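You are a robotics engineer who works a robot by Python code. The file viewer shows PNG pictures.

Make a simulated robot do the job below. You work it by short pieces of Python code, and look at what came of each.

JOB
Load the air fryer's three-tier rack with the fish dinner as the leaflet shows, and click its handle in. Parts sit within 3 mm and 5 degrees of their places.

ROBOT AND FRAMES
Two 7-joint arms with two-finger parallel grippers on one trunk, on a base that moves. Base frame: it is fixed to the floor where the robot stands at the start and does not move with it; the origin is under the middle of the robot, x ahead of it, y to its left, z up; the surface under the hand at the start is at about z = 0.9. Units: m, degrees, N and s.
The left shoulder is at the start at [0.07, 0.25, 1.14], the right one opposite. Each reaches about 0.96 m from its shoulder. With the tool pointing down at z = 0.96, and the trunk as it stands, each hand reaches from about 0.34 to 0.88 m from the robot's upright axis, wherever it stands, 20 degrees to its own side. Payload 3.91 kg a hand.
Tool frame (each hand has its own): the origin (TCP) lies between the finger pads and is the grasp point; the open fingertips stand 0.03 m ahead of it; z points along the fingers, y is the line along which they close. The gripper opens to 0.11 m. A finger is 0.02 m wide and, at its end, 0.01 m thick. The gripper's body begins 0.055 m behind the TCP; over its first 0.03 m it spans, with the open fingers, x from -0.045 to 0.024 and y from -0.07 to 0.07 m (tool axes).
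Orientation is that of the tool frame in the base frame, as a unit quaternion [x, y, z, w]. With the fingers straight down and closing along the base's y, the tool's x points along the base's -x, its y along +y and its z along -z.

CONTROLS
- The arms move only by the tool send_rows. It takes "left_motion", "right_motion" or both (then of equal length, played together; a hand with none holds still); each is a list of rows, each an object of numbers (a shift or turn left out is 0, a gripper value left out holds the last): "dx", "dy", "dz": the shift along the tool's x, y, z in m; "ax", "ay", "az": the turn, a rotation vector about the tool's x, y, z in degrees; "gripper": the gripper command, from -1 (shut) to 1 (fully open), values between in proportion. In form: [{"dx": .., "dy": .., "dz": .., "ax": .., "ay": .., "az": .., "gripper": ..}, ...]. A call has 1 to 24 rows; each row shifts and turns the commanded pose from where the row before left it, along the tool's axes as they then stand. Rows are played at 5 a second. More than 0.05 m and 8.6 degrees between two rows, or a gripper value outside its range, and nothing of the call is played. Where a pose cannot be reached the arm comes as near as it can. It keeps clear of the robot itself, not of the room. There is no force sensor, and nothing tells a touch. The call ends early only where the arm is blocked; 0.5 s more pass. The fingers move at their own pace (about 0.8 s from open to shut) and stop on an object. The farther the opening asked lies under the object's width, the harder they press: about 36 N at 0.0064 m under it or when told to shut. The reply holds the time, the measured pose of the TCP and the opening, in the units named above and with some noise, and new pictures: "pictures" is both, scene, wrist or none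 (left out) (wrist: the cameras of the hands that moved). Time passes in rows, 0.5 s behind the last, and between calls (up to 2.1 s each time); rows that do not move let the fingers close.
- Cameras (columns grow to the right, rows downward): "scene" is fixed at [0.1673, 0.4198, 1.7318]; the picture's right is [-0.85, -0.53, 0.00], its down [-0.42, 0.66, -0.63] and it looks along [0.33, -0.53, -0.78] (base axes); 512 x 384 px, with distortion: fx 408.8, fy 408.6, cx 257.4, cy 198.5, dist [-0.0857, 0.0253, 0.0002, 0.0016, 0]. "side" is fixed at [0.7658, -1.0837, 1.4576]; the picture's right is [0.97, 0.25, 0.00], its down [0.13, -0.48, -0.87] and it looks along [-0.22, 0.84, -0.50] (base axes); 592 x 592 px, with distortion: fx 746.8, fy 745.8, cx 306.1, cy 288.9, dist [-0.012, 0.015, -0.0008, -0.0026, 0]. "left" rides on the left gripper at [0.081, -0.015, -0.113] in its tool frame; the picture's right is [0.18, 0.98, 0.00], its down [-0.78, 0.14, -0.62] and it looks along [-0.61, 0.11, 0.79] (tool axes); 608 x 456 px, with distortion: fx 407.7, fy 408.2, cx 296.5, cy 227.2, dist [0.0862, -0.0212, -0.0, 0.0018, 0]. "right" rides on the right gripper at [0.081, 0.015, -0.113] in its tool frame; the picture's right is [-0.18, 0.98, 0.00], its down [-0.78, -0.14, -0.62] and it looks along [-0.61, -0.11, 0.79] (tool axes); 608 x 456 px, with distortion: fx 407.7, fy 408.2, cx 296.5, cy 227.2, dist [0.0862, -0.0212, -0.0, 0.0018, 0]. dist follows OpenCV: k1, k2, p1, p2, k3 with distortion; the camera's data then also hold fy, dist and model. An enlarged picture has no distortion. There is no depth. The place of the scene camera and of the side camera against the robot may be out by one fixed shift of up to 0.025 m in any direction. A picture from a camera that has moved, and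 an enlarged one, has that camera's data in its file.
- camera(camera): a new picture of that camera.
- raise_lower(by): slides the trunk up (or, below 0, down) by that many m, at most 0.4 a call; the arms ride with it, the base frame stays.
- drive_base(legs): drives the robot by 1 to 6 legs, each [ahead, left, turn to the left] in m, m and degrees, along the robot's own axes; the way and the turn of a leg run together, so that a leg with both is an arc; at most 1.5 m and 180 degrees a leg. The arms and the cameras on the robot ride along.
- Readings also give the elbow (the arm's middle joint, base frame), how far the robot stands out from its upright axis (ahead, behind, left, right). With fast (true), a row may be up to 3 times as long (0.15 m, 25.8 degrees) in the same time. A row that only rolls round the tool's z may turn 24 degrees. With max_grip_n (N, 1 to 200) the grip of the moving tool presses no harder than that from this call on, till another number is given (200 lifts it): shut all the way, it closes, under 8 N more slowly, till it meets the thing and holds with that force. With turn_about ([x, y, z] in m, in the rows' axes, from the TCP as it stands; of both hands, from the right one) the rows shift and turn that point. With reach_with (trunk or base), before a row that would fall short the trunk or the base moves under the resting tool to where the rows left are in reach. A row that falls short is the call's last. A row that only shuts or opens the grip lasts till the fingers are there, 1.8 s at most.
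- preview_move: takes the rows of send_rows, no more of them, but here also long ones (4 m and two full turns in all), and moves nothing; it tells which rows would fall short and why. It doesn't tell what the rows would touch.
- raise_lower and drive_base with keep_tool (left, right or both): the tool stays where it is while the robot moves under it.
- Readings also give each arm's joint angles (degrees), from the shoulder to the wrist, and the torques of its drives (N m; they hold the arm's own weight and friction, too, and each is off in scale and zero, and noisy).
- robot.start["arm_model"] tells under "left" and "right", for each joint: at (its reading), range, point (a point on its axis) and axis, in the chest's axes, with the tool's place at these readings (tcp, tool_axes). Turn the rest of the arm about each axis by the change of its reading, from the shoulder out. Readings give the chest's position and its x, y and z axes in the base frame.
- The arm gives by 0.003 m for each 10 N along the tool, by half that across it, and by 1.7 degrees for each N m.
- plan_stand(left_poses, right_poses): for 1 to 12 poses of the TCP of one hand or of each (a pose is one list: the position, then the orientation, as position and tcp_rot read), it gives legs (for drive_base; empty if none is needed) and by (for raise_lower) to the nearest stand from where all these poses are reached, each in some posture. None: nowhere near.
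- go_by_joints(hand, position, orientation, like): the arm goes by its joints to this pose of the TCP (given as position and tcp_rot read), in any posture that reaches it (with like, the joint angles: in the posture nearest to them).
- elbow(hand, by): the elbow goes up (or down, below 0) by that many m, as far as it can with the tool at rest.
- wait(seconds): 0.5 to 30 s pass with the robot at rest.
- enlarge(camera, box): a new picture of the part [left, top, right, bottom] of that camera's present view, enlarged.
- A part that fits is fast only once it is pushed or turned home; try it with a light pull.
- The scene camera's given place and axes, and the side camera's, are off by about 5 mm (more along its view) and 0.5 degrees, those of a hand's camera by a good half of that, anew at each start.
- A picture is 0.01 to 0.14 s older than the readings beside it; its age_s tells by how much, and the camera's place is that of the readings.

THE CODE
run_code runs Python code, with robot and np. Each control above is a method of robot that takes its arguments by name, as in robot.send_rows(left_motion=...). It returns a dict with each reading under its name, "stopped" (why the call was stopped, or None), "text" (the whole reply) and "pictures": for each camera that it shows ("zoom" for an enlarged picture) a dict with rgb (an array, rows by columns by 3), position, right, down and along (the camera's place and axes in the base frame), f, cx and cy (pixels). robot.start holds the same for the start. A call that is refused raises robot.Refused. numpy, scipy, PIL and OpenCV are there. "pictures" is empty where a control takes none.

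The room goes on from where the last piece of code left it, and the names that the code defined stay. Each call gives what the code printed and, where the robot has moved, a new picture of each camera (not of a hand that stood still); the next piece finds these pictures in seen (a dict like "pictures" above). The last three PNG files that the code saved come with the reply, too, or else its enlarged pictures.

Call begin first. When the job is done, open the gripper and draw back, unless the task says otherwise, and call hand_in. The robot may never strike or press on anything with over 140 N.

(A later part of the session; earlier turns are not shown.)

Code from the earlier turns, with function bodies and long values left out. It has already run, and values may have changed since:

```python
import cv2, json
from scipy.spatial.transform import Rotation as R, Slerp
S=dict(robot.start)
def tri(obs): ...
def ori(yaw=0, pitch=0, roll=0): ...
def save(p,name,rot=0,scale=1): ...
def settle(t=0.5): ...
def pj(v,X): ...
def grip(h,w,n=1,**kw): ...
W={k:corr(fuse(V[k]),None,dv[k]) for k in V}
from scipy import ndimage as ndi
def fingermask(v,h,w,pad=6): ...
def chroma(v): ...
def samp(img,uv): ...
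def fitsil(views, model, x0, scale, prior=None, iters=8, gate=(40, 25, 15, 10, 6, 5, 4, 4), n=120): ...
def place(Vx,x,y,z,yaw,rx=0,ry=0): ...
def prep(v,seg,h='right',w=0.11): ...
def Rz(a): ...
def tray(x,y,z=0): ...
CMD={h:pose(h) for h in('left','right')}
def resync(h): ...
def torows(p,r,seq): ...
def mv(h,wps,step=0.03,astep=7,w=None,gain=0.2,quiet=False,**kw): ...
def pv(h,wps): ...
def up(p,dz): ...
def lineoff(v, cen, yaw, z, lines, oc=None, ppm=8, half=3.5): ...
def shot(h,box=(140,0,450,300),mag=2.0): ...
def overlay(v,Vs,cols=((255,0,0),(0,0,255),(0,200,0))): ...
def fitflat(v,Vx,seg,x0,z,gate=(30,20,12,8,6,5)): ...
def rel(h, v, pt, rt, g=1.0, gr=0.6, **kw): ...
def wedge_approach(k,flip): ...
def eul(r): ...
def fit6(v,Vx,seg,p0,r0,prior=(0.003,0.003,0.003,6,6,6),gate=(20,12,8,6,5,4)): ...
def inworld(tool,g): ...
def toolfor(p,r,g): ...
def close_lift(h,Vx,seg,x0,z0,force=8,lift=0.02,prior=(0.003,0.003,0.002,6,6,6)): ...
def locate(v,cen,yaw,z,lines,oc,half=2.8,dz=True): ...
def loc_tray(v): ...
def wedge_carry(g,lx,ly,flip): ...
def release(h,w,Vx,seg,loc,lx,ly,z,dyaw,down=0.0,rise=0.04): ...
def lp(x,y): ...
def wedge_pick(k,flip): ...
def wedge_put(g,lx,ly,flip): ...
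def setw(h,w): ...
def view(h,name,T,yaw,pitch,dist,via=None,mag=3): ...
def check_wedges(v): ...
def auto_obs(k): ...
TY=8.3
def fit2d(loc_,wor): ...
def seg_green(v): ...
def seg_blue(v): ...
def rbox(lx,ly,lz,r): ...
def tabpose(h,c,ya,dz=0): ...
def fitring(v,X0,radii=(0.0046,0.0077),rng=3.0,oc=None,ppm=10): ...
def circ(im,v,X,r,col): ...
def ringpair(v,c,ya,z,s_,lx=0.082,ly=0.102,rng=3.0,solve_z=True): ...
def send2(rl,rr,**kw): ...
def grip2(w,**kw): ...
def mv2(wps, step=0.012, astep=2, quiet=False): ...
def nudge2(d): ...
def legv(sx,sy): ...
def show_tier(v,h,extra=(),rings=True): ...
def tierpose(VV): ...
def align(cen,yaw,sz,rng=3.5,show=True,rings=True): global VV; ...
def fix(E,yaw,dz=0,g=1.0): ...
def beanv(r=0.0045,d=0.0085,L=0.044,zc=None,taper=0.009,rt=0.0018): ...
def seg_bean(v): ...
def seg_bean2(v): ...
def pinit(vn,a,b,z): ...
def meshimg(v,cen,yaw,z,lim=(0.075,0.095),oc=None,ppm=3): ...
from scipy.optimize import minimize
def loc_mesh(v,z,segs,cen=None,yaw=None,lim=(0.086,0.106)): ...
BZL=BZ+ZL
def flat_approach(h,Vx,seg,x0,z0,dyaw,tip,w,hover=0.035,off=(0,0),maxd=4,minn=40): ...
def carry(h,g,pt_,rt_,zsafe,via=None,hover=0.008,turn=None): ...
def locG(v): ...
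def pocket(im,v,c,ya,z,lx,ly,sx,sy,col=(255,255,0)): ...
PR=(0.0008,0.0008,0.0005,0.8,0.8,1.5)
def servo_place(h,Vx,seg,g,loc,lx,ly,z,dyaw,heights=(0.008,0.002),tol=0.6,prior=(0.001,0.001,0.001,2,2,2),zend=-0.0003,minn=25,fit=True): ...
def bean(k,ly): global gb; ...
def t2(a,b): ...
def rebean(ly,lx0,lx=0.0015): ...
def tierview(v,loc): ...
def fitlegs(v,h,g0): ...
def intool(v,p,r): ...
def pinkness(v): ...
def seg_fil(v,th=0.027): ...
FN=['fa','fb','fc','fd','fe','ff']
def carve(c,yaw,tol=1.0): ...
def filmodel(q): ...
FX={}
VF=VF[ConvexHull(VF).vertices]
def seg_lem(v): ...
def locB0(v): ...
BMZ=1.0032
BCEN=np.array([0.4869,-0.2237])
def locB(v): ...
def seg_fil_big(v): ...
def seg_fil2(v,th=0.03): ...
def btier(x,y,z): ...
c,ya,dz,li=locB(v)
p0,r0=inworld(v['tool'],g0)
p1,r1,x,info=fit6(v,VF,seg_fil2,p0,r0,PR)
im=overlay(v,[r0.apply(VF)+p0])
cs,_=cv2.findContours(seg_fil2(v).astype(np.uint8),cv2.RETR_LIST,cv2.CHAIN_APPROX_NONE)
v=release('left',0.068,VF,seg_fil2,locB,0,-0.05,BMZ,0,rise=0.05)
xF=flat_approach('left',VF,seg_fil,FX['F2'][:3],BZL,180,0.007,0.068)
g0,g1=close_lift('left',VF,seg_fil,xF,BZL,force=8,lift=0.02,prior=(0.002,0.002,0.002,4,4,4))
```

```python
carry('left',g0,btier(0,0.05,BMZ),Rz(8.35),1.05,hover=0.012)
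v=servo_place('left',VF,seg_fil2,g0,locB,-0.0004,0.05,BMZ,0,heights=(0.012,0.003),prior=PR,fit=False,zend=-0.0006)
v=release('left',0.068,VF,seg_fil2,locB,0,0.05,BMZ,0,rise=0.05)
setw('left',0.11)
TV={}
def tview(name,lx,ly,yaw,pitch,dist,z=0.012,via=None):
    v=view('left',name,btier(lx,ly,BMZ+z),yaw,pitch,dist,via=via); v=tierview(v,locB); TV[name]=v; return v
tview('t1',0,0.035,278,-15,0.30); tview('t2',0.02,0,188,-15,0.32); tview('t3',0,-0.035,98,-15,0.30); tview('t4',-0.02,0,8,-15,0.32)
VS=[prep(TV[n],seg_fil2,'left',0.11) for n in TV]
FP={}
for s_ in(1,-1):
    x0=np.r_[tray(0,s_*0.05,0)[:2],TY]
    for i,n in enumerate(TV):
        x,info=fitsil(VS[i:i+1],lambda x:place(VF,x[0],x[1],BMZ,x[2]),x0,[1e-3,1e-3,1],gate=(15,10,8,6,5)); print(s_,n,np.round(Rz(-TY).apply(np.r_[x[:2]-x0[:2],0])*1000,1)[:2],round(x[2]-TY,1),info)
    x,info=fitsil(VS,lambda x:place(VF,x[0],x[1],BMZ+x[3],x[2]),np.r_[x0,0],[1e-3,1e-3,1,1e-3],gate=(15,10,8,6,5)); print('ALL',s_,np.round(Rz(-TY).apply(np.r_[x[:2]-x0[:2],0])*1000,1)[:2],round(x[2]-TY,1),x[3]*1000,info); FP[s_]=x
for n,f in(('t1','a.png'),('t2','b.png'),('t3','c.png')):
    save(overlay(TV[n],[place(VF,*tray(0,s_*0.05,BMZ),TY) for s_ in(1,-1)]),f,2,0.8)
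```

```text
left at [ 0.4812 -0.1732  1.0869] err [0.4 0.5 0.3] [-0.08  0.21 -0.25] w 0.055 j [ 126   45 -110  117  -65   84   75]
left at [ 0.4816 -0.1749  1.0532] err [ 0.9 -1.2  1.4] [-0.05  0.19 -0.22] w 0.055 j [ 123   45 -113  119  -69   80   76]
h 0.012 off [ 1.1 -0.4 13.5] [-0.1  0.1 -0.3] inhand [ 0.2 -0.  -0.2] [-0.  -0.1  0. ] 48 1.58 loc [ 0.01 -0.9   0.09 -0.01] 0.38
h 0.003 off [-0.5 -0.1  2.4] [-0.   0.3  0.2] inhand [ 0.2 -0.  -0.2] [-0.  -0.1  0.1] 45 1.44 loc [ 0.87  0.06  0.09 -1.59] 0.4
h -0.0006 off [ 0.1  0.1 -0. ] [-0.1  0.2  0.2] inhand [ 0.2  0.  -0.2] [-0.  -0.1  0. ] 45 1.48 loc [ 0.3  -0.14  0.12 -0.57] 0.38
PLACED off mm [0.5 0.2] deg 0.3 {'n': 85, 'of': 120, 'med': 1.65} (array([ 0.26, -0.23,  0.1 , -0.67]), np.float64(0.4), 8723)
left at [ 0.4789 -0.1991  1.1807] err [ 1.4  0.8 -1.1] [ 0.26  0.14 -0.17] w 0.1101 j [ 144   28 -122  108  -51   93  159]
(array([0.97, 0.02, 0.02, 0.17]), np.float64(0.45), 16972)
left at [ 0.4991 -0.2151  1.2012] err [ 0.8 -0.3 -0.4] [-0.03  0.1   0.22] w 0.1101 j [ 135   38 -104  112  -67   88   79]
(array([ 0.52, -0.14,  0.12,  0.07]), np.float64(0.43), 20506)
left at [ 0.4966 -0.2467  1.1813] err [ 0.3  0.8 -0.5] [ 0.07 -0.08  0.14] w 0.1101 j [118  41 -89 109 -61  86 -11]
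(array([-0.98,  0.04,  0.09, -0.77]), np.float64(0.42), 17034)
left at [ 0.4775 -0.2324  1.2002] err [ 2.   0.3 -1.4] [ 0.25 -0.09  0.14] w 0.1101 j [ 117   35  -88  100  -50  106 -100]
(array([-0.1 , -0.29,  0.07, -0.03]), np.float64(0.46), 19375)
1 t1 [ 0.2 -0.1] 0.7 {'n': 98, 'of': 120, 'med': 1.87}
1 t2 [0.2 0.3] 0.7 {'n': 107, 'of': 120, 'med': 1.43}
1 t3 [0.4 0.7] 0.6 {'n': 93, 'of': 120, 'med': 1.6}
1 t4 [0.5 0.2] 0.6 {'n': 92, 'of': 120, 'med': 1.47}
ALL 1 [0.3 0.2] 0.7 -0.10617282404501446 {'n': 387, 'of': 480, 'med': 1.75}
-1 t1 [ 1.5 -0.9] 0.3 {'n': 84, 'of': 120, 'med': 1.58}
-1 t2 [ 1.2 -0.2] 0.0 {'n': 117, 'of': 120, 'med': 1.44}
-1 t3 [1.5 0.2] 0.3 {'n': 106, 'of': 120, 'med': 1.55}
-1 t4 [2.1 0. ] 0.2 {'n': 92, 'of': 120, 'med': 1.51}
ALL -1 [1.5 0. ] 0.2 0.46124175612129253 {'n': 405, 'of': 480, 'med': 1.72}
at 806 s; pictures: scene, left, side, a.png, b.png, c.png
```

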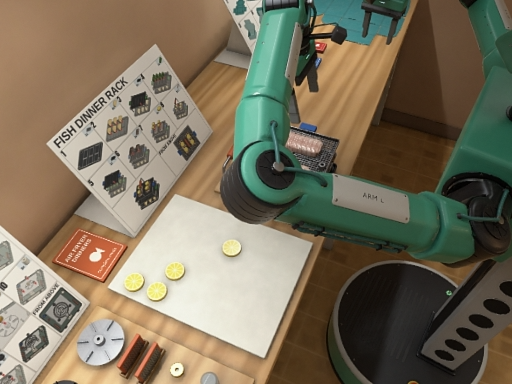

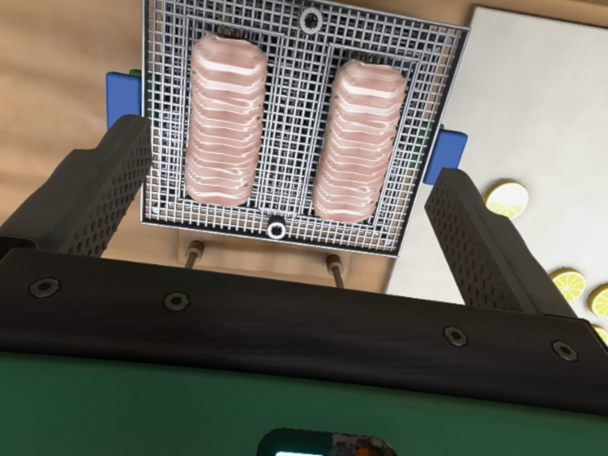

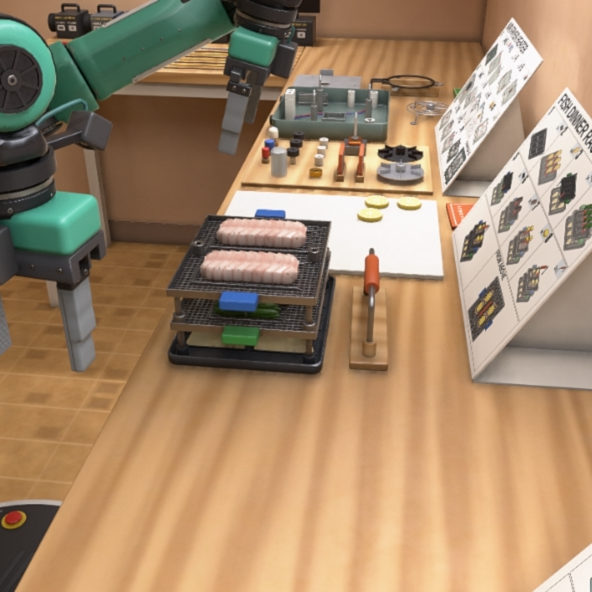

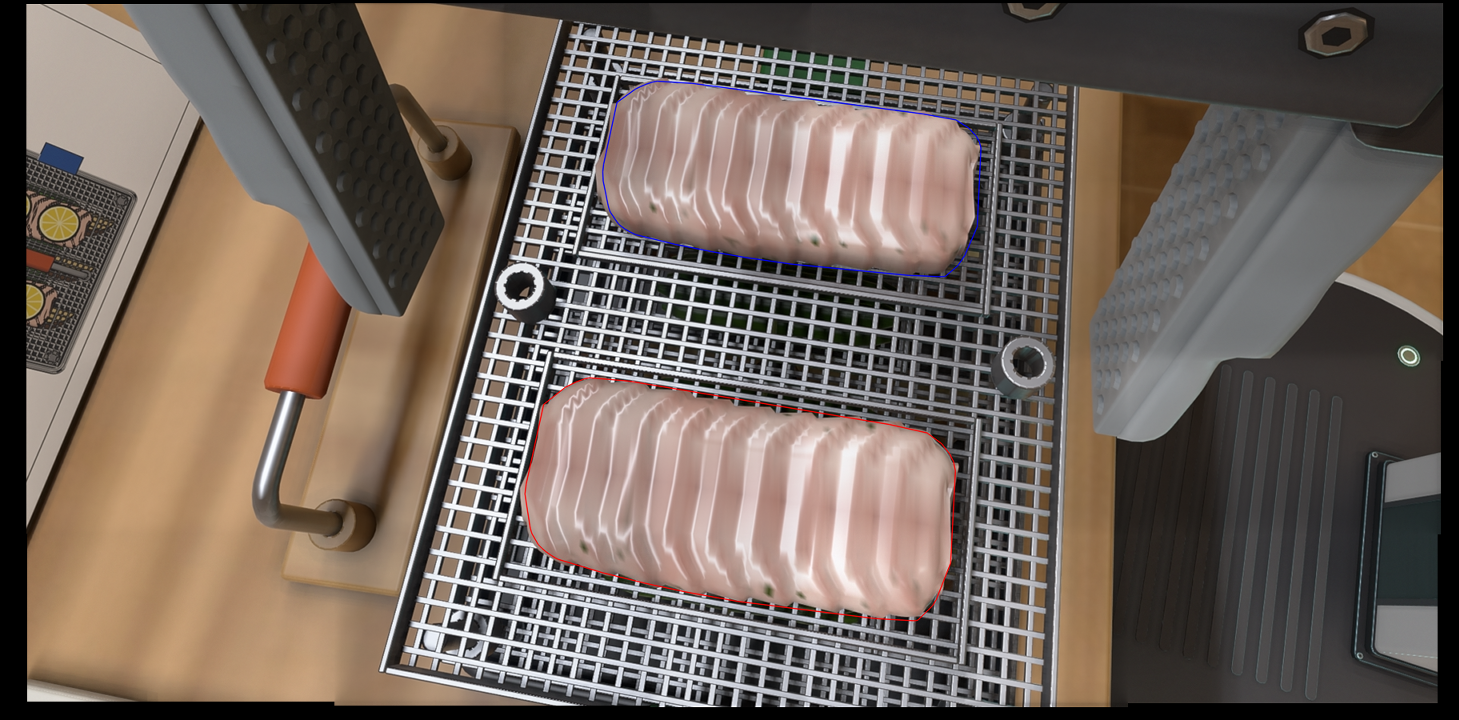

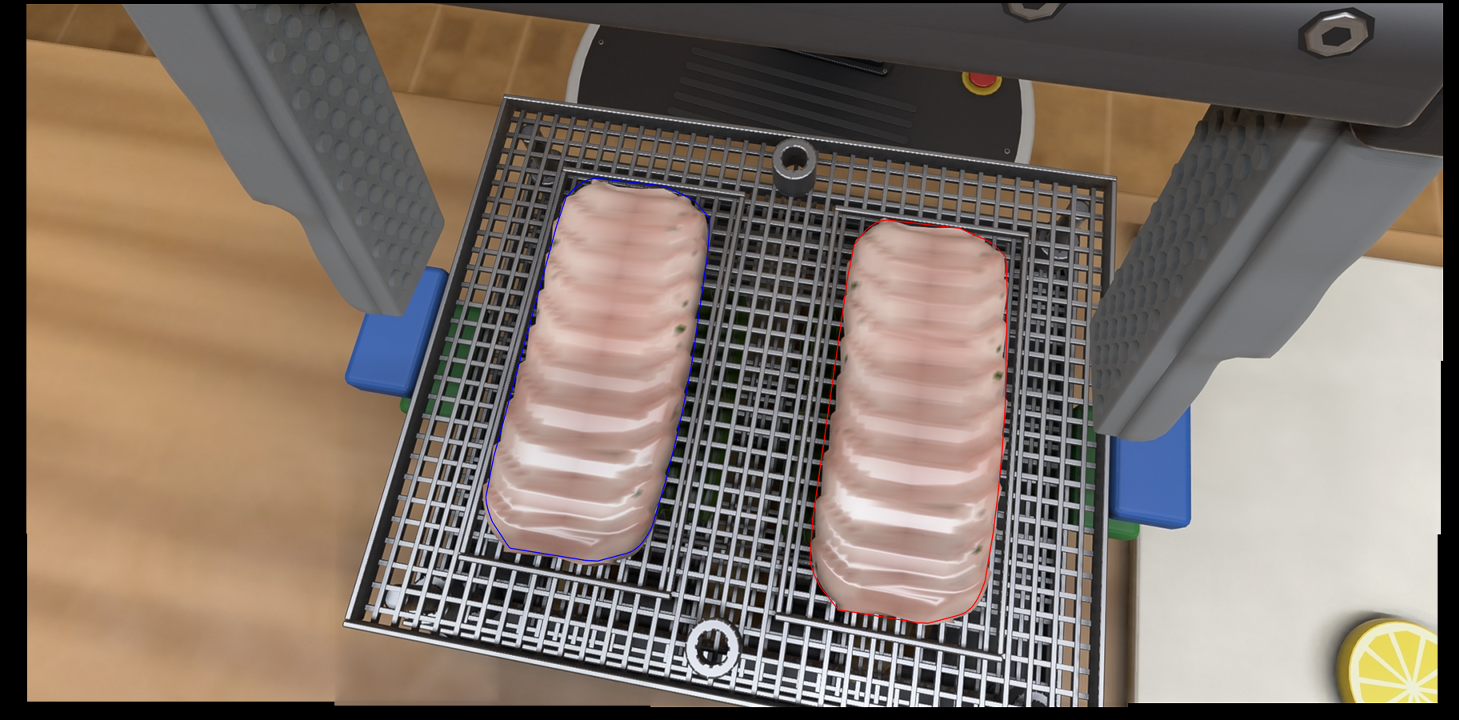

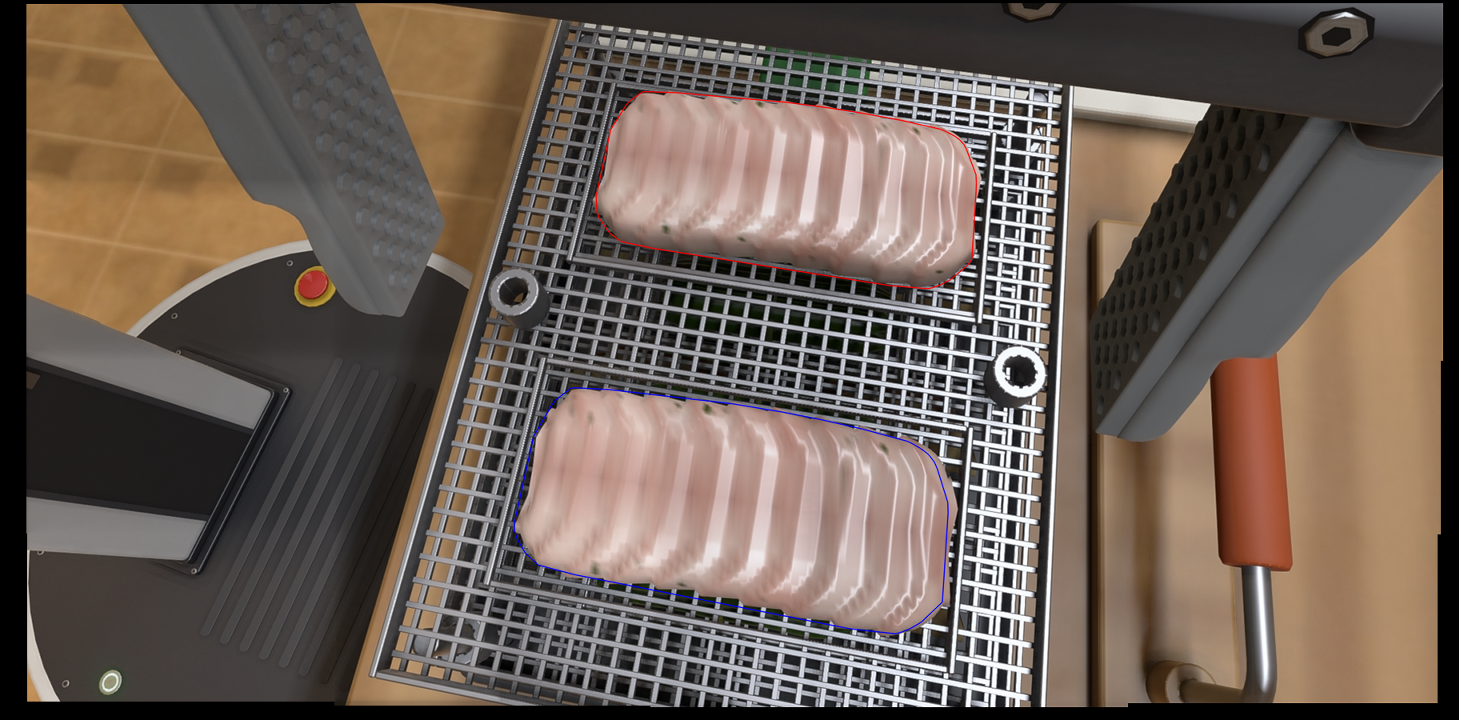

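```python
mv('left',[(np.r_[btier(0,-0.05,0)[:2],1.15],ori(98)),(np.r_[btier(0,-0.05,0)[:2],1.13],ori(188.3))])
setw('left',0.068)
x0=np.r_[btier(0.0015,-0.05,0)[:2],8.5]
xF=flat_approach('left',VF,seg_fil2,x0,BMZ,180,0.008,0.068)
grip('left',0,max_grip_n=8); settle(); print(S['left_gripper_width'])
v=shot('left'); c,ya,dz,li=locB(v); print(li)
x,info=fitflat(v,VF,seg_fil2,xF,BMZ+dz,gate=(15,10,8,6,5)); e=Rz(-ya).apply(np.r_[x[:2]-c,0])*1000; print(e,x[2]-ya,info)
g0=intool(v,np.r_[x[:2],BMZ+dz],Rz(x[2])); print(g0[0])
```

```text
left at [ 0.4944 -0.2731  1.1305] err [0.2 0.  0.5] [ 0.22 -0.01  0.  ] w 0.1101 j [ 141   23 -125  108  -47   72   71]
left at [ 0.4953 -0.2718  1.0745] err [-0.4  1.2 -1.7] [-0.11 -0.08 -0.19] w 0.0685 j [ 138   22 -128  111  -51   65   73]
hover [ 0.4971 -0.273   8.3935] {'n': 88, 'of': 120, 'med': 1.71} [ 1.4226 -0.0348 -0.1065]
left at [ 0.4962 -0.272   1.0422] err [-0.9  1.   1. ] [-0.07 -0.11 -0.08] w 0.0685 j [ 134   23 -128  112  -56   63   76]
down [ 0.4955 -0.2731  8.3649] {'n': 57, 'of': 120, 'med': 1.79} tool off [0.9 0.8 1.4]
0.055
(array([ 0.55, -1.08, -0.02, -0.66]), np.float64(0.35), 5028)
[  1.7005 -50.1339   0.    ] -0.05303677702824494 {'n': 49, 'of': 120, 'med': 1.6}
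[0.0002 0.0004 0.0398]
at 822 s; pictures: scene, left, side, a.png
```

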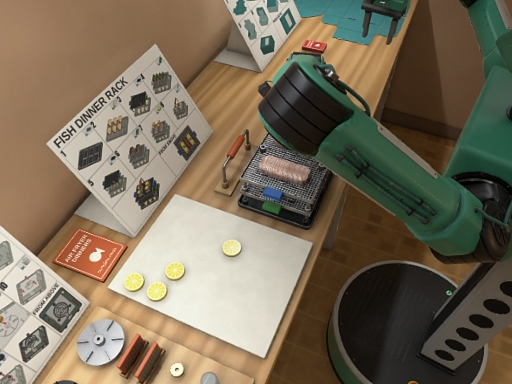

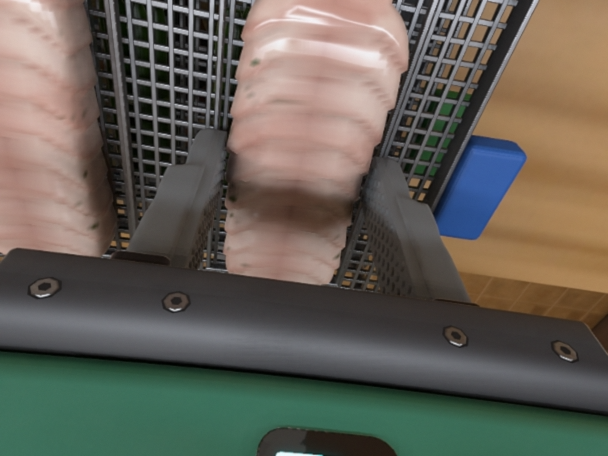

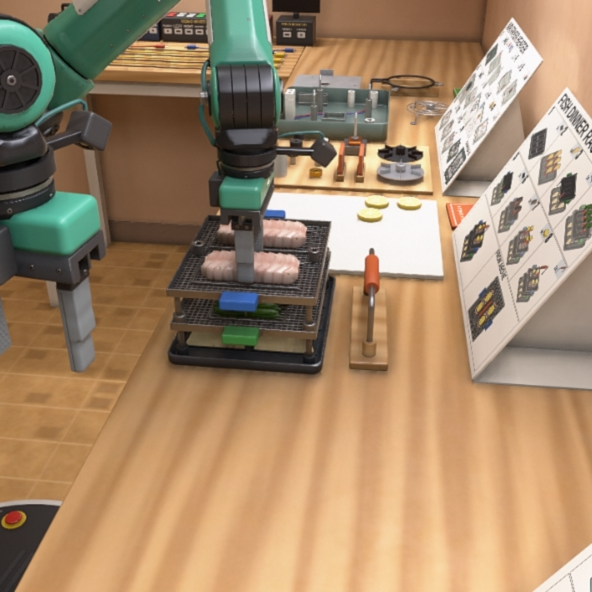

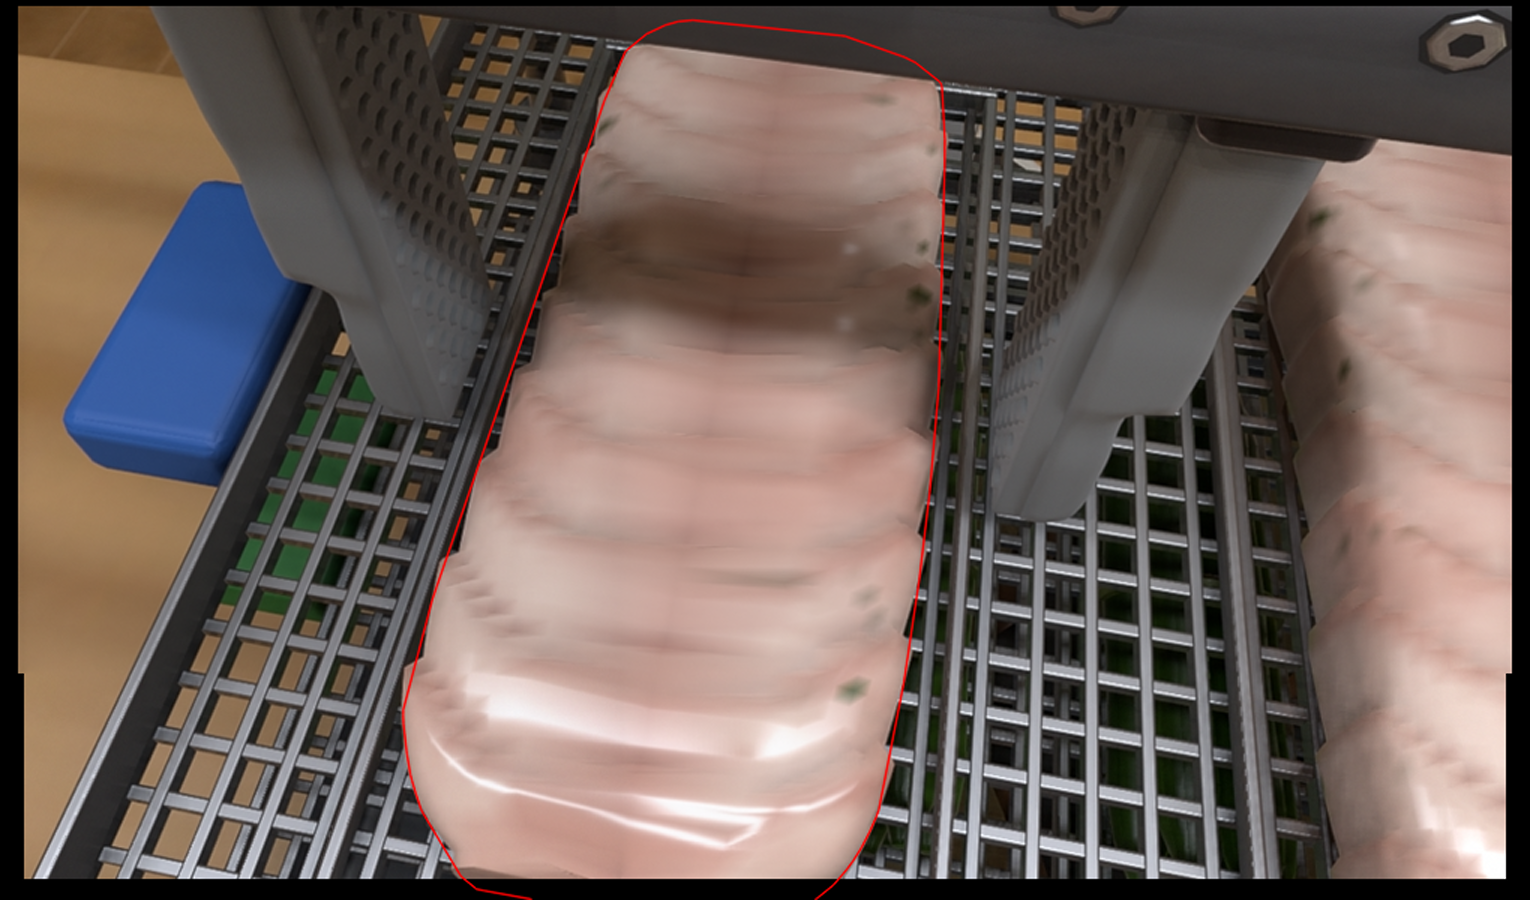

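```python
mv('left',[(up(CMD['left'][0],0.003),None),(up(CMD['left'][0],0.004)+Rz(TY).apply([-0.0015,0,0]),None)],gain=0)
v=servo_place('left',VF,seg_fil2,g0,locB,-0.0003,-0.05,BMZ,0,heights=(0.004,0.002),prior=PR,fit=False,zend=-0.0006)
v=release('left',0.068,VF,seg_fil2,locB,0,-0.05,BMZ,0,rise=0.05)
```

```text
left at [ 0.4935 -0.2741  1.0467] err [-0.5 -0.8  1.5] [0.11 0.19 0.02] w 0.0552 j [ 134   23 -127  112  -55   64   76]
h 0.004 off [ 0.  -0.6  4.4] [ 0.1 -0.  -0.1] inhand [ 0.   0.1 -0.1] [-0.1 -0.  -0.1] 46 1.7 loc [-0.23 -0.68  0.06 -0.64] 0.37
h 0.002 off [-0.8 -0.3  2.4] [ 0.1  0.  -0.1] inhand [ 0.1  0.  -0.2] [-0.1 -0.1 -0. ] 47 1.53 loc [-0.43 -1.58  0.04 -0.93] 0.34
h 0.002 off [ 0.8 -0.1  2.1] [ 0.1 -0.  -0. ] inhand [ 0.1 -0.  -0.2] [-0.1 -0.   0. ] 48 1.64 loc [ 0.09 -1.56  0.06 -1.01] 0.33
h 0.002 off [ 0.8 -0.1  2.1] [ 0.1 -0.  -0. ] inhand [ 0.1  0.  -0.1] [-0.1 -0.1  0. ] 47 1.62 loc [ 0.12 -1.57  0.06 -1.02] 0.33
h 0.002 off [0.1 0.2 1.1] [ 0.1 -0.  -0. ] inhand [ 0.   0.1 -0.2] [-0.1  0.  -0.1] 49 1.5 loc [ 0.91 -1.76  0.06 -1.51] 0.35
h -0.0006 off [ 0.6 -0.  -0.1] [ 0.1 -0.  -0.1] inhand [ 0.1  0.  -0.2] [-0.1  0.  -0.1] 48 1.41 loc [ 0.35 -0.34  0.01 -1.09] 0.35
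PLACED off mm [ 1.1 -0.2] deg -0.0 {'n': 85, 'of': 120, 'med': 1.63} (array([ 1.03, -0.68,  0.  , -0.75]), np.float64(0.42), 7799)
at 831 s; pictures: scene, left, side, a.png, b.png
```

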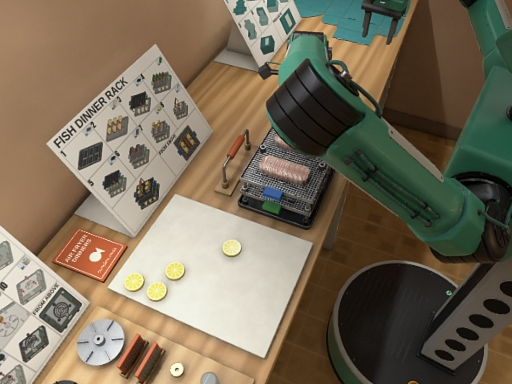

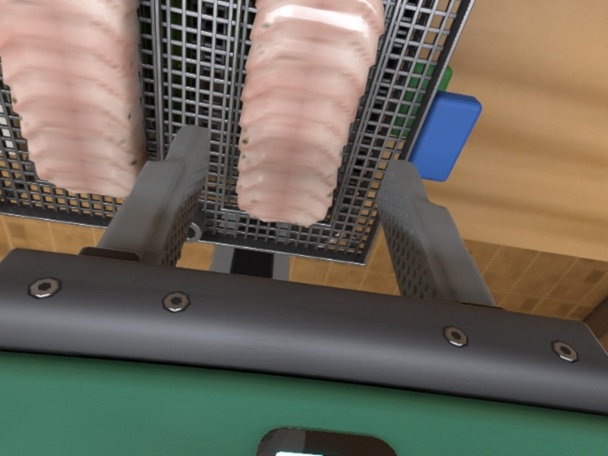

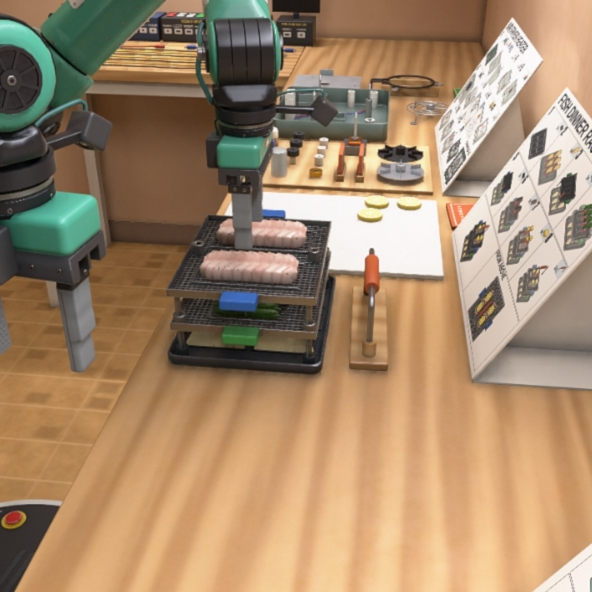

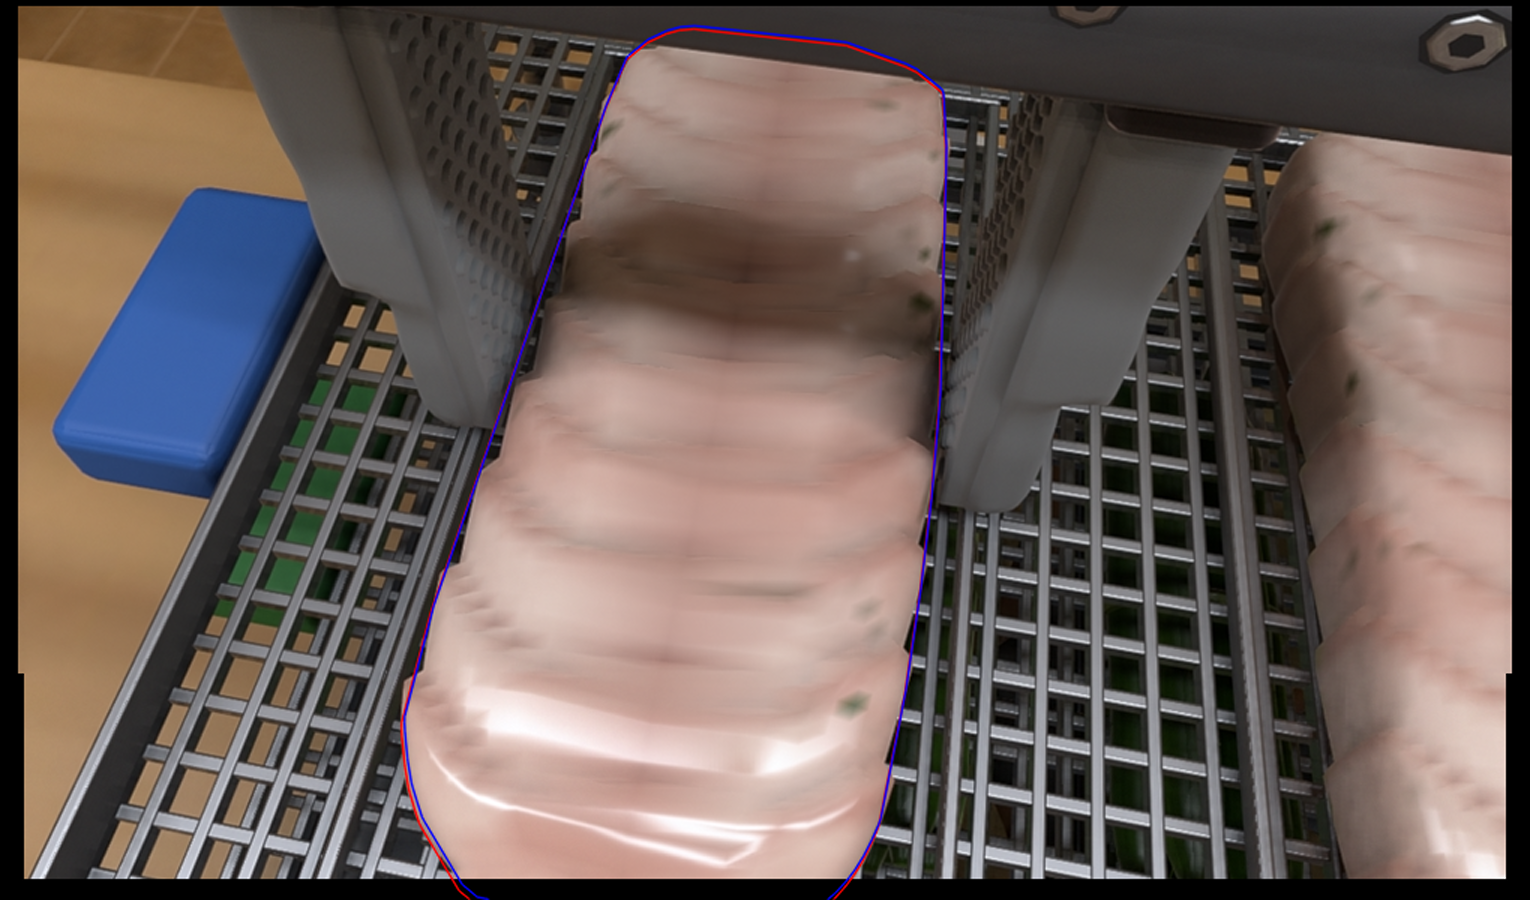

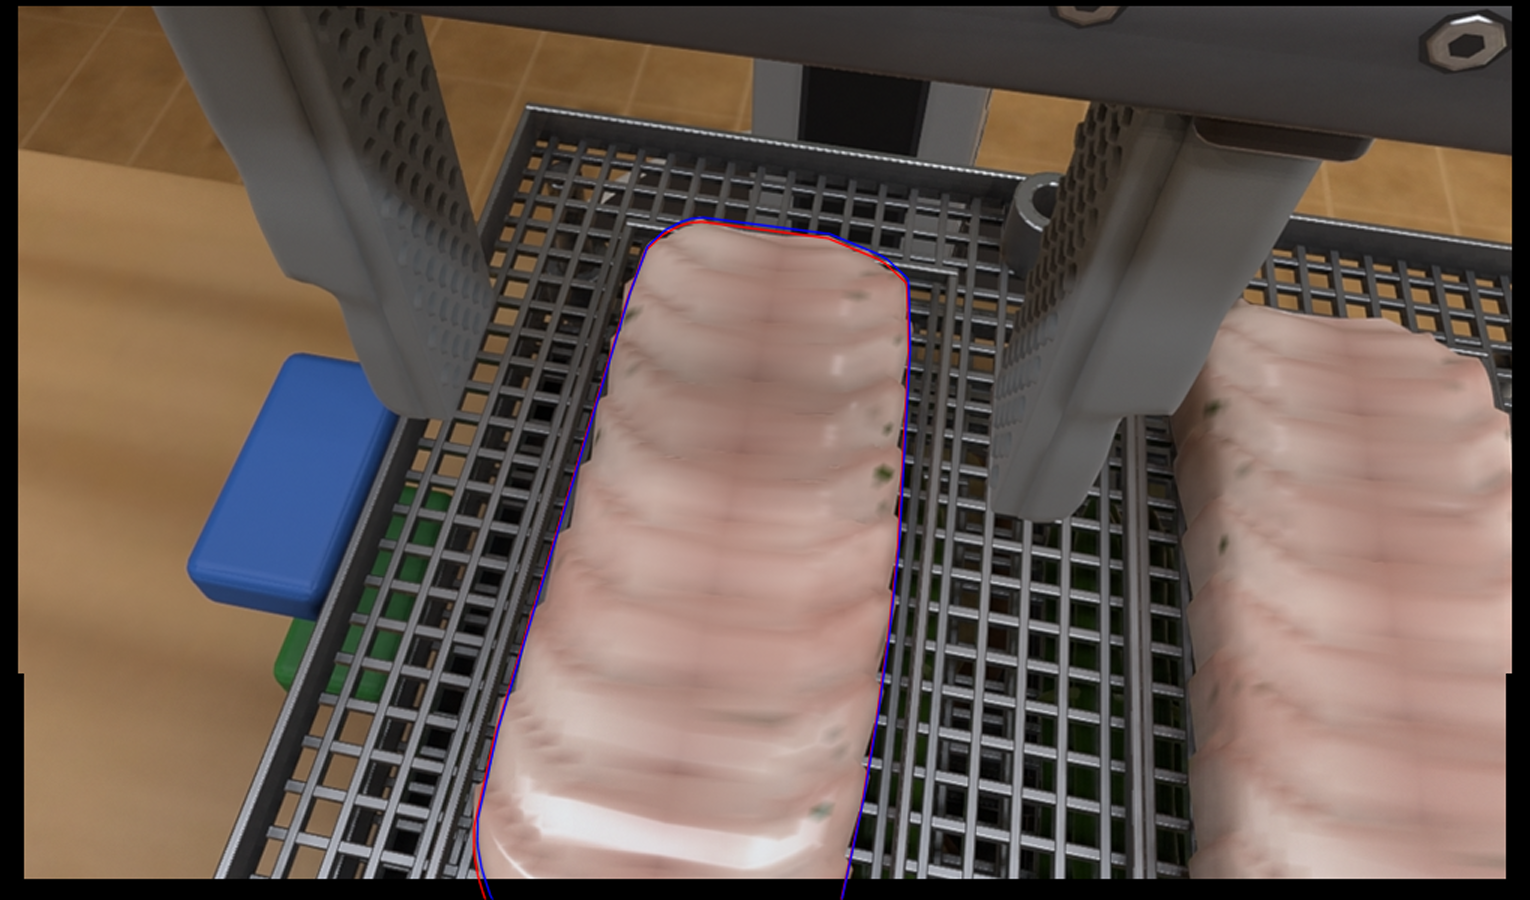

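```python
def lemmodel(Rr,Hh,b=0.002):
    a=np.linspace(0,2*np.pi,48,endpoint=False); out=[]
    for t in np.linspace(0,np.pi/2,4):
        r=Rr-b+b*np.sin(t); dz=b-b*np.cos(t)
        out+= [np.c_[r*np.cos(a),r*np.sin(a),np.full(48,dz)],np.c_[r*np.cos(a),r*np.sin(a),np.full(48,Hh-dz)]]
    return np.vstack(out)
def seg_lem2(v,th=0.075):
    im=chroma(v); s=im.sum(2)+25; m=((im[...,1]-im[...,2])/s>th)&((im[...,0]-im[...,1])/s<0.085)&((im[...,0]-im[...,1])/s>-0.02)
    m=ndi.binary_opening(m,np.ones((2,2))); return ndi.binary_fill_holes(cv2.morphologyEx(m.astype(np.uint8),cv2.MORPH_CLOSE,cv2.getStructuringElement(cv2.MORPH_ELLIPSE,(21,21)))>0)
VS=[prep(W[n],seg_lem2,'left',0.11) for n in FN]
LX={}
for nm,x0 in(('L1',[0.502,0.0276]),('L2',[0.578,0.148]),('L3',[0.58,0.21]),('L4',[0.635,0.22])):
    x,info=fitsil(VS,lambda x:place(lemmodel(0.0225,0.009),x[0],x[1],BZL,0),x0,[1e-3,1e-3],gate=(60,40,25,15,10,6,5,4))
    x,info=fitsil(VS,lambda x:place(lemmodel(x[2],x[3]),x[0],x[1],BZL,0),np.r_[x,0.0225,0.009],[1e-3]*4,gate=(10,8,6,5,4)); print(nm,x,info); LX[nm]=x
for n,f in(('fc','a.png'),('fd','b.png'),('ff','c.png')):
    im=overlay(W[n],[place(lemmodel(x[2],x[3]),x[0],x[1],BZL,0) for x in LX.values()],cols=((255,0,0),)); save(np.rot90(im,2)[200:900,(0 if n!='ff' else 1100):(700 if n!='ff' else 1800)],f,0,1.3)
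```

```text
L1 [0.502  0.0271 0.0233 0.0067] {'n': 356, 'of': 720, 'med': 1.06}
L2 [0.5771 0.1468 0.0231 0.0075] {'n': 422, 'of': 720, 'med': 0.89}
L3 [0.5788 0.208  0.023  0.0078] {'n': 270, 'of': 720, 'med': 0.93}
L4 [0.6377 0.2183 0.0232 0.0077] {'n': 180, 'of': 720, 'med': 1.04}
at 831 s; pictures: a.png, b.png, c.png
```

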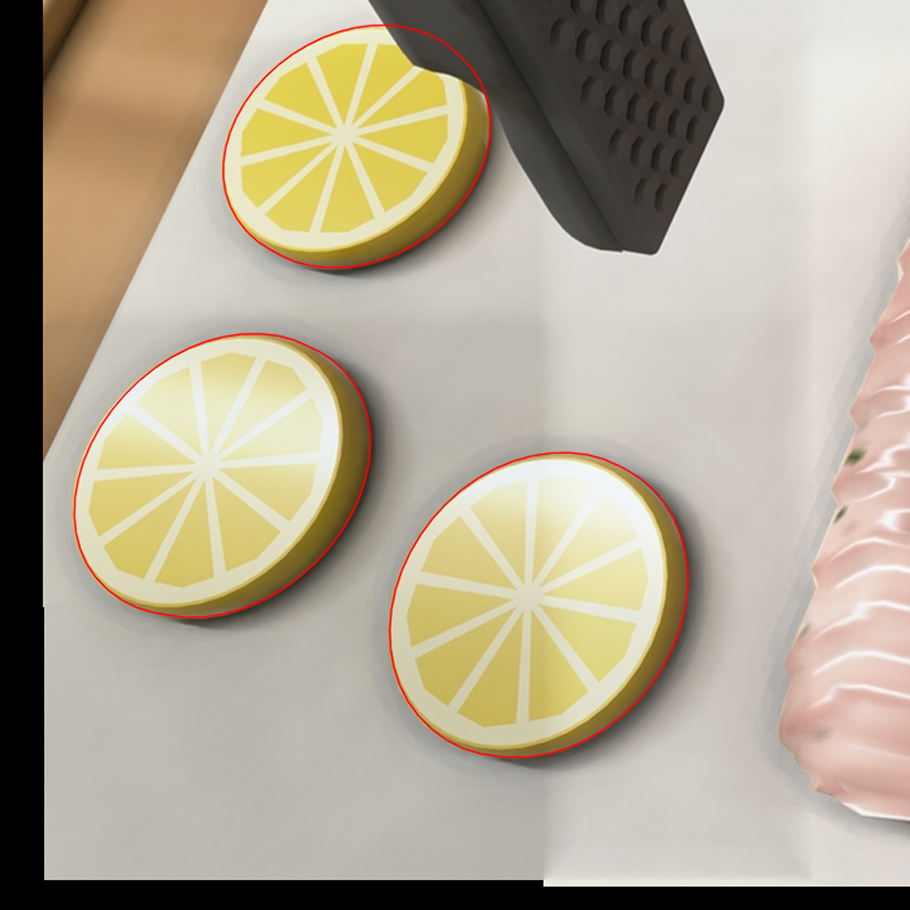

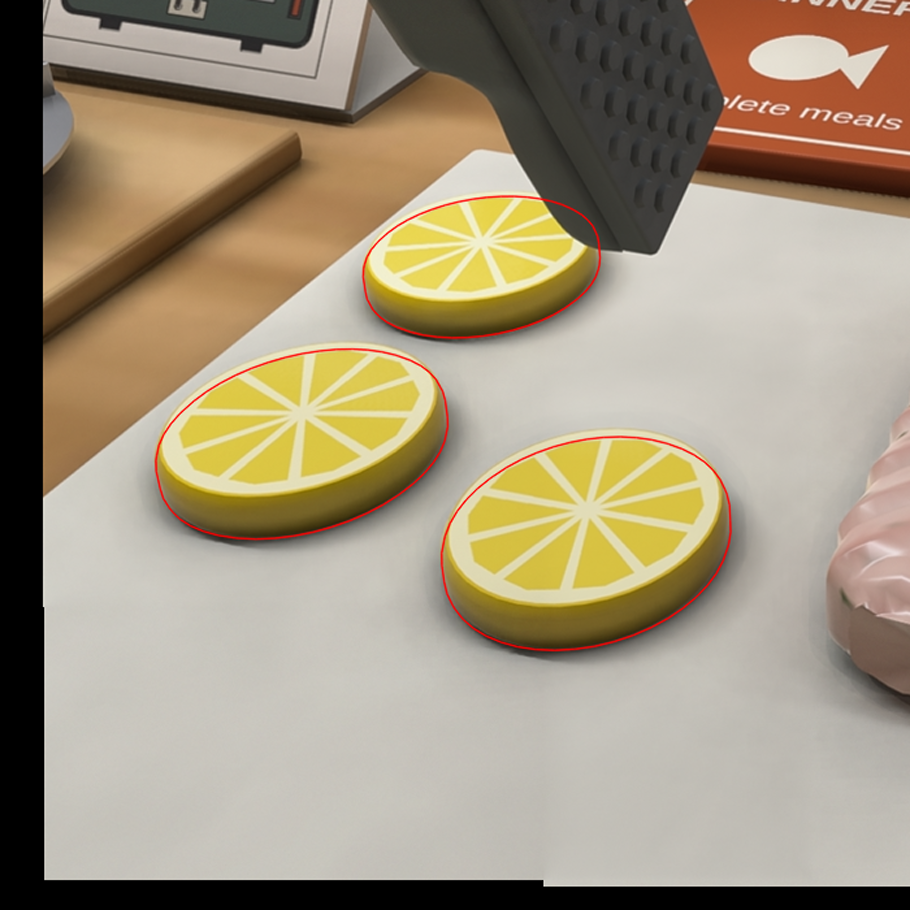

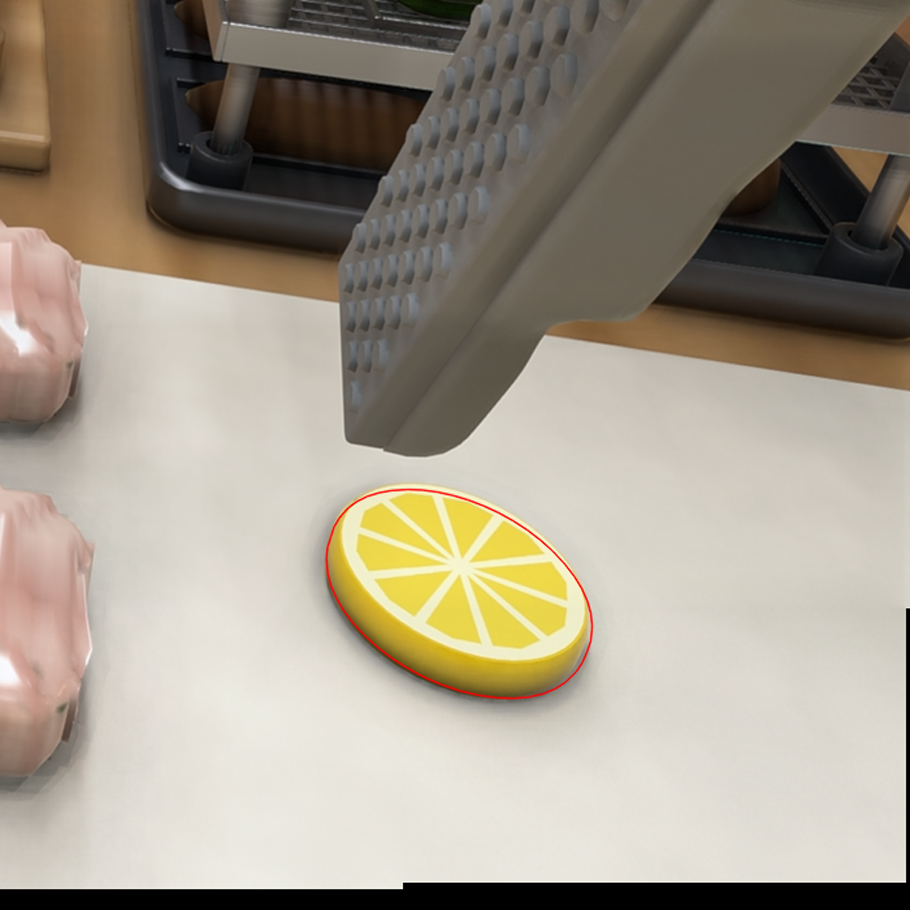

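```python
def lemfeat(v):
    if 'lf' not in v or v['lf'].shape!=v['rgb'].shape[:2]:
        im=v['rgb'].astype(np.float32); v['lf']=cv2.GaussianBlur(im[...,2]/(im[...,0]+im[...,1]+20)*2,(0,0),1.5)
    return v['lf']
def fitlem(v,X0,ang0=None,rng=4,Rn=None):
    F=lemfeat(v); oc=fingermask(v,v['h'],v['w'],3); rr=np.linspace(0.003,0.017,15); Rn=Rn or R.identity()
    def pts(x,y,a):
        t=np.radians(a+90+np.arange(10)*36); return np.array(X0)+Rn.apply(np.c_[x/1000+np.outer(rr,np.cos(t)).ravel(),y/1000+np.outer(rr,np.sin(t)).ravel(),np.zeros(150)])
    def sc(q):
        u=pj(v,pts(*q)); w=pj(v,pts(q[0],q[1],q[2]+18)); H_,W_=F.shape
        ins=lambda u:(u[:,0]>1)&(u[:,0]<W_-2)&(u[:,1]>1)&(u[:,1]<H_-2)&~oc[np.clip(u[:,1].astype(int),0,H_-1),np.clip(u[:,0].astype(int),0,W_-1)]
        ok=ins(u)&ins(w)
        return -((samp(F,u[ok])-samp(F,w[ok])).sum()/max(ok.sum(),100)) if ok.sum()>5 else 0
    A=np.arange(-18,18,3.0) if ang0 is None else ang0+np.arange(-6,6.1,3)
    g=np.arange(-rng,rng+.1,0.8); q=min(((x,y,a) for x in g for y in g for a in A),key=sc)
    s=minimize(sc,q,method='Nelder-Mead',options=dict(xatol=0.01,fatol=1e-5,initial_simplex=np.vstack([q,np.array(q)+np.diag([.4,.4,1.5])])))
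    return np.array(X0)+Rn.apply([s.x[0]/1000,s.x[1]/1000,0]),s.x[2],-s.fun
LP={}
for nm in LX:
    obs=[];an=[]
    for n in FN:
        X,a,s=fitlem(W[n],np.r_[LX[nm][:2],BZL+0.009],rng=3.2)
        if s>0.12: obs.append((W[n],pj(W[n],X[None])[0])); an.append(a); print(nm,n,X,round(a,1),round(s,2))
    if len(obs)>1: X,res=tri(obs); print(' ->',X,res)
    LP[nm]=np.r_[X[:2],np.degrees(np.angle(np.exp(1j*np.radians(np.array(an)*10)).mean()))/10]
print(LP)
```

```text
L1 fb [0.5027 0.027  0.9195] 10.0 0.43
L1 fe [0.5021 0.0267 0.9195] 9.9 0.38
L1 ff [0.5027 0.0277 0.9195] 10.0 0.39
 -> [0.5022 0.0269 0.919 ] [0.0002, 0.0004, 0.0002]
L2 fb [0.5776 0.1463 0.9195] 8.5 0.36
L2 fc [0.5769 0.1466 0.9195] 8.5 0.24
L2 fd [0.5775 0.1472 0.9195] 8.4 0.39
L2 fe [0.5771 0.1462 0.9195] 8.5 0.35
 -> [0.5772 0.1465 0.9196] [0.0005, 0.0003, 0.0005, 0.0003]
L3 fa [0.5792 0.208  0.9195] -13.6 0.43
L3 fc [0.5786 0.2079 0.9195] -13.6 0.21
L3 fd [0.5792 0.2086 0.9195] -13.7 0.36
 -> [0.5789 0.208  0.9196] [0.0003, 0.0003, 0.0003]
L4 fa [0.6378 0.218  0.9195] -3.0 0.15
L4 fc [0.6373 0.218  0.9195] -2.7 0.36
L4 fd [0.6379 0.2186 0.9195] -2.6 0.29
 -> [0.6375 0.2181 0.9196] [0.0003, 0.0003, 0.0003]
{'L1': array([0.5022, 0.0269, 9.966 ]), 'L2': array([0.5772, 0.1465, 8.4723]), 'L3': array([  0.5789,   0.208 , -13.6236]), 'L4': array([ 0.6375,  0.2181, -2.7401])}
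at 831 s; pictures: none, as the robot has not moved
```

```python
LH=0.009; VL=lemmodel(0.023,LH)
def wrap36(a): return (a+18)%36-18
def drawlem(im,v,X,a,col):
    circ(im,v,X,0.022,col)
    for k in range(5):
        t=np.radians(a+90+36*k); d=0.019*np.array([np.cos(t),np.sin(t),0]); u=pj(v,np.array([X+d,X-d])); cv2.polylines(im,[np.round(u*16).astype(np.int32)],False,col,1,cv2.LINE_AA,4)
def pick_lemon(x0,yaw0,z0=None,w=0.057,tip=0.002,force=6,pre=0.07):
    h='left'; z0=BZL if z0 is None else z0
    X=np.r_[x0[:2],z0+LH]; a=yaw0+wrap36(x0[2]-yaw0); tp=lambda X,a:(np.r_[X[:2],z0+tip+0.03],ori(a))
    p,r=tp(X,a); mv(h,[(up(p,pre),r),(up(p,0.025),r)],step=0.025,quiet=True)
    v=shot(h); X1,a1,s=fitlem(v,X,a); print('hover',np.round((X1-X)*1000,1),round(a1-a,1),round(s,2))
    if s<0.12 or np.linalg.norm(X1-X)>0.0035: im=v['rgb'].copy(); drawlem(im,v,X1,a1,(255,0,0)); save(im,'a.png',2,1.3); raise RuntimeError('not where expected')
    p,r=tp(X1,a1); rel(h,v,up(p,0.001),r,g=0.8,step=0.007,quiet=True)
    for k in range(3):
        v=shot(h); X2,a2,s=fitlem(v,X1,a1,rng=2.4); p,r=tp(X2,a2); e=v['tool'][0]-p; print('down',np.round((X2-X1)*1000,1),round(a2-a1,1),round(s,2),'tool off',np.round(e*1000,1))
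        if s<0.1: raise RuntimeError('lost')
        if np.linalg.norm(e[:2])<0.0009 and abs(e[2])<0.001: break
        mv(h,(CMD[h][0]-0.6*e,None),gain=0,quiet=True)
    grip(h,0,max_grip_n=force); settle(); print('closed at',S[h+'_gripper_width'])
    v=shot(h); X3,a3,s=fitlem(v,X2,a2,rng=2.4); g=intool(v,X3-[0,0,LH],Rz(a3)); print('closed',np.round((X3-X2)*1000,1),round(a3-a2,1),round(s,2),'g',np.round(g[0]*1000,1))
    mv(h,(up(CMD[h][0],0.02),None),step=0.007,gain=0,quiet=True)
    v=shot(h); p0,r0=inworld(v['tool'],g); T0=p0+r0.apply([0,0,LH]); X4,a4,s=fitlem(v,T0,a3,rng=2.4); print('lifted',np.round((X4-T0)*1000,1),round(a4-a3,1),round(s,2),'w',v['w'])
    im=v['rgb'].copy(); drawlem(im,v,T0,a3,(255,0,0)); save(im,'a.png',2,1.3)
    return g
mv('left',[(np.array([0.50,-0.15,1.12]),ori(188)),(np.array([0.502,0.027,1.09]),ori(190))],step=0.03)
setw('left',0.057)
gL=pick_lemon(LP['L1'],188)
```

```text
left at [0.4987 0.0256 1.0918] err [-3.3 -1.4  1.8] [-0.02  0.13  0.07] w 0.0682 j [ 137   66 -125  111  -70   92   50]
hover [ 0.4 -0.3  0. ] -0.0 0.39
down [0.1 0.9 0. ] -0.0 0.36 tool off [ 0.1  0.1 -0.2]
closed at 0.0434
closed [-1.1 -0.2  0. ] -0.1 0.33 g [-1.1  0.1 32.5]
lifted [ 0. -0.  0.] 0.0 0.33 w 0.0434
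at 844 s; pictures: scene, left, side, a.png
```

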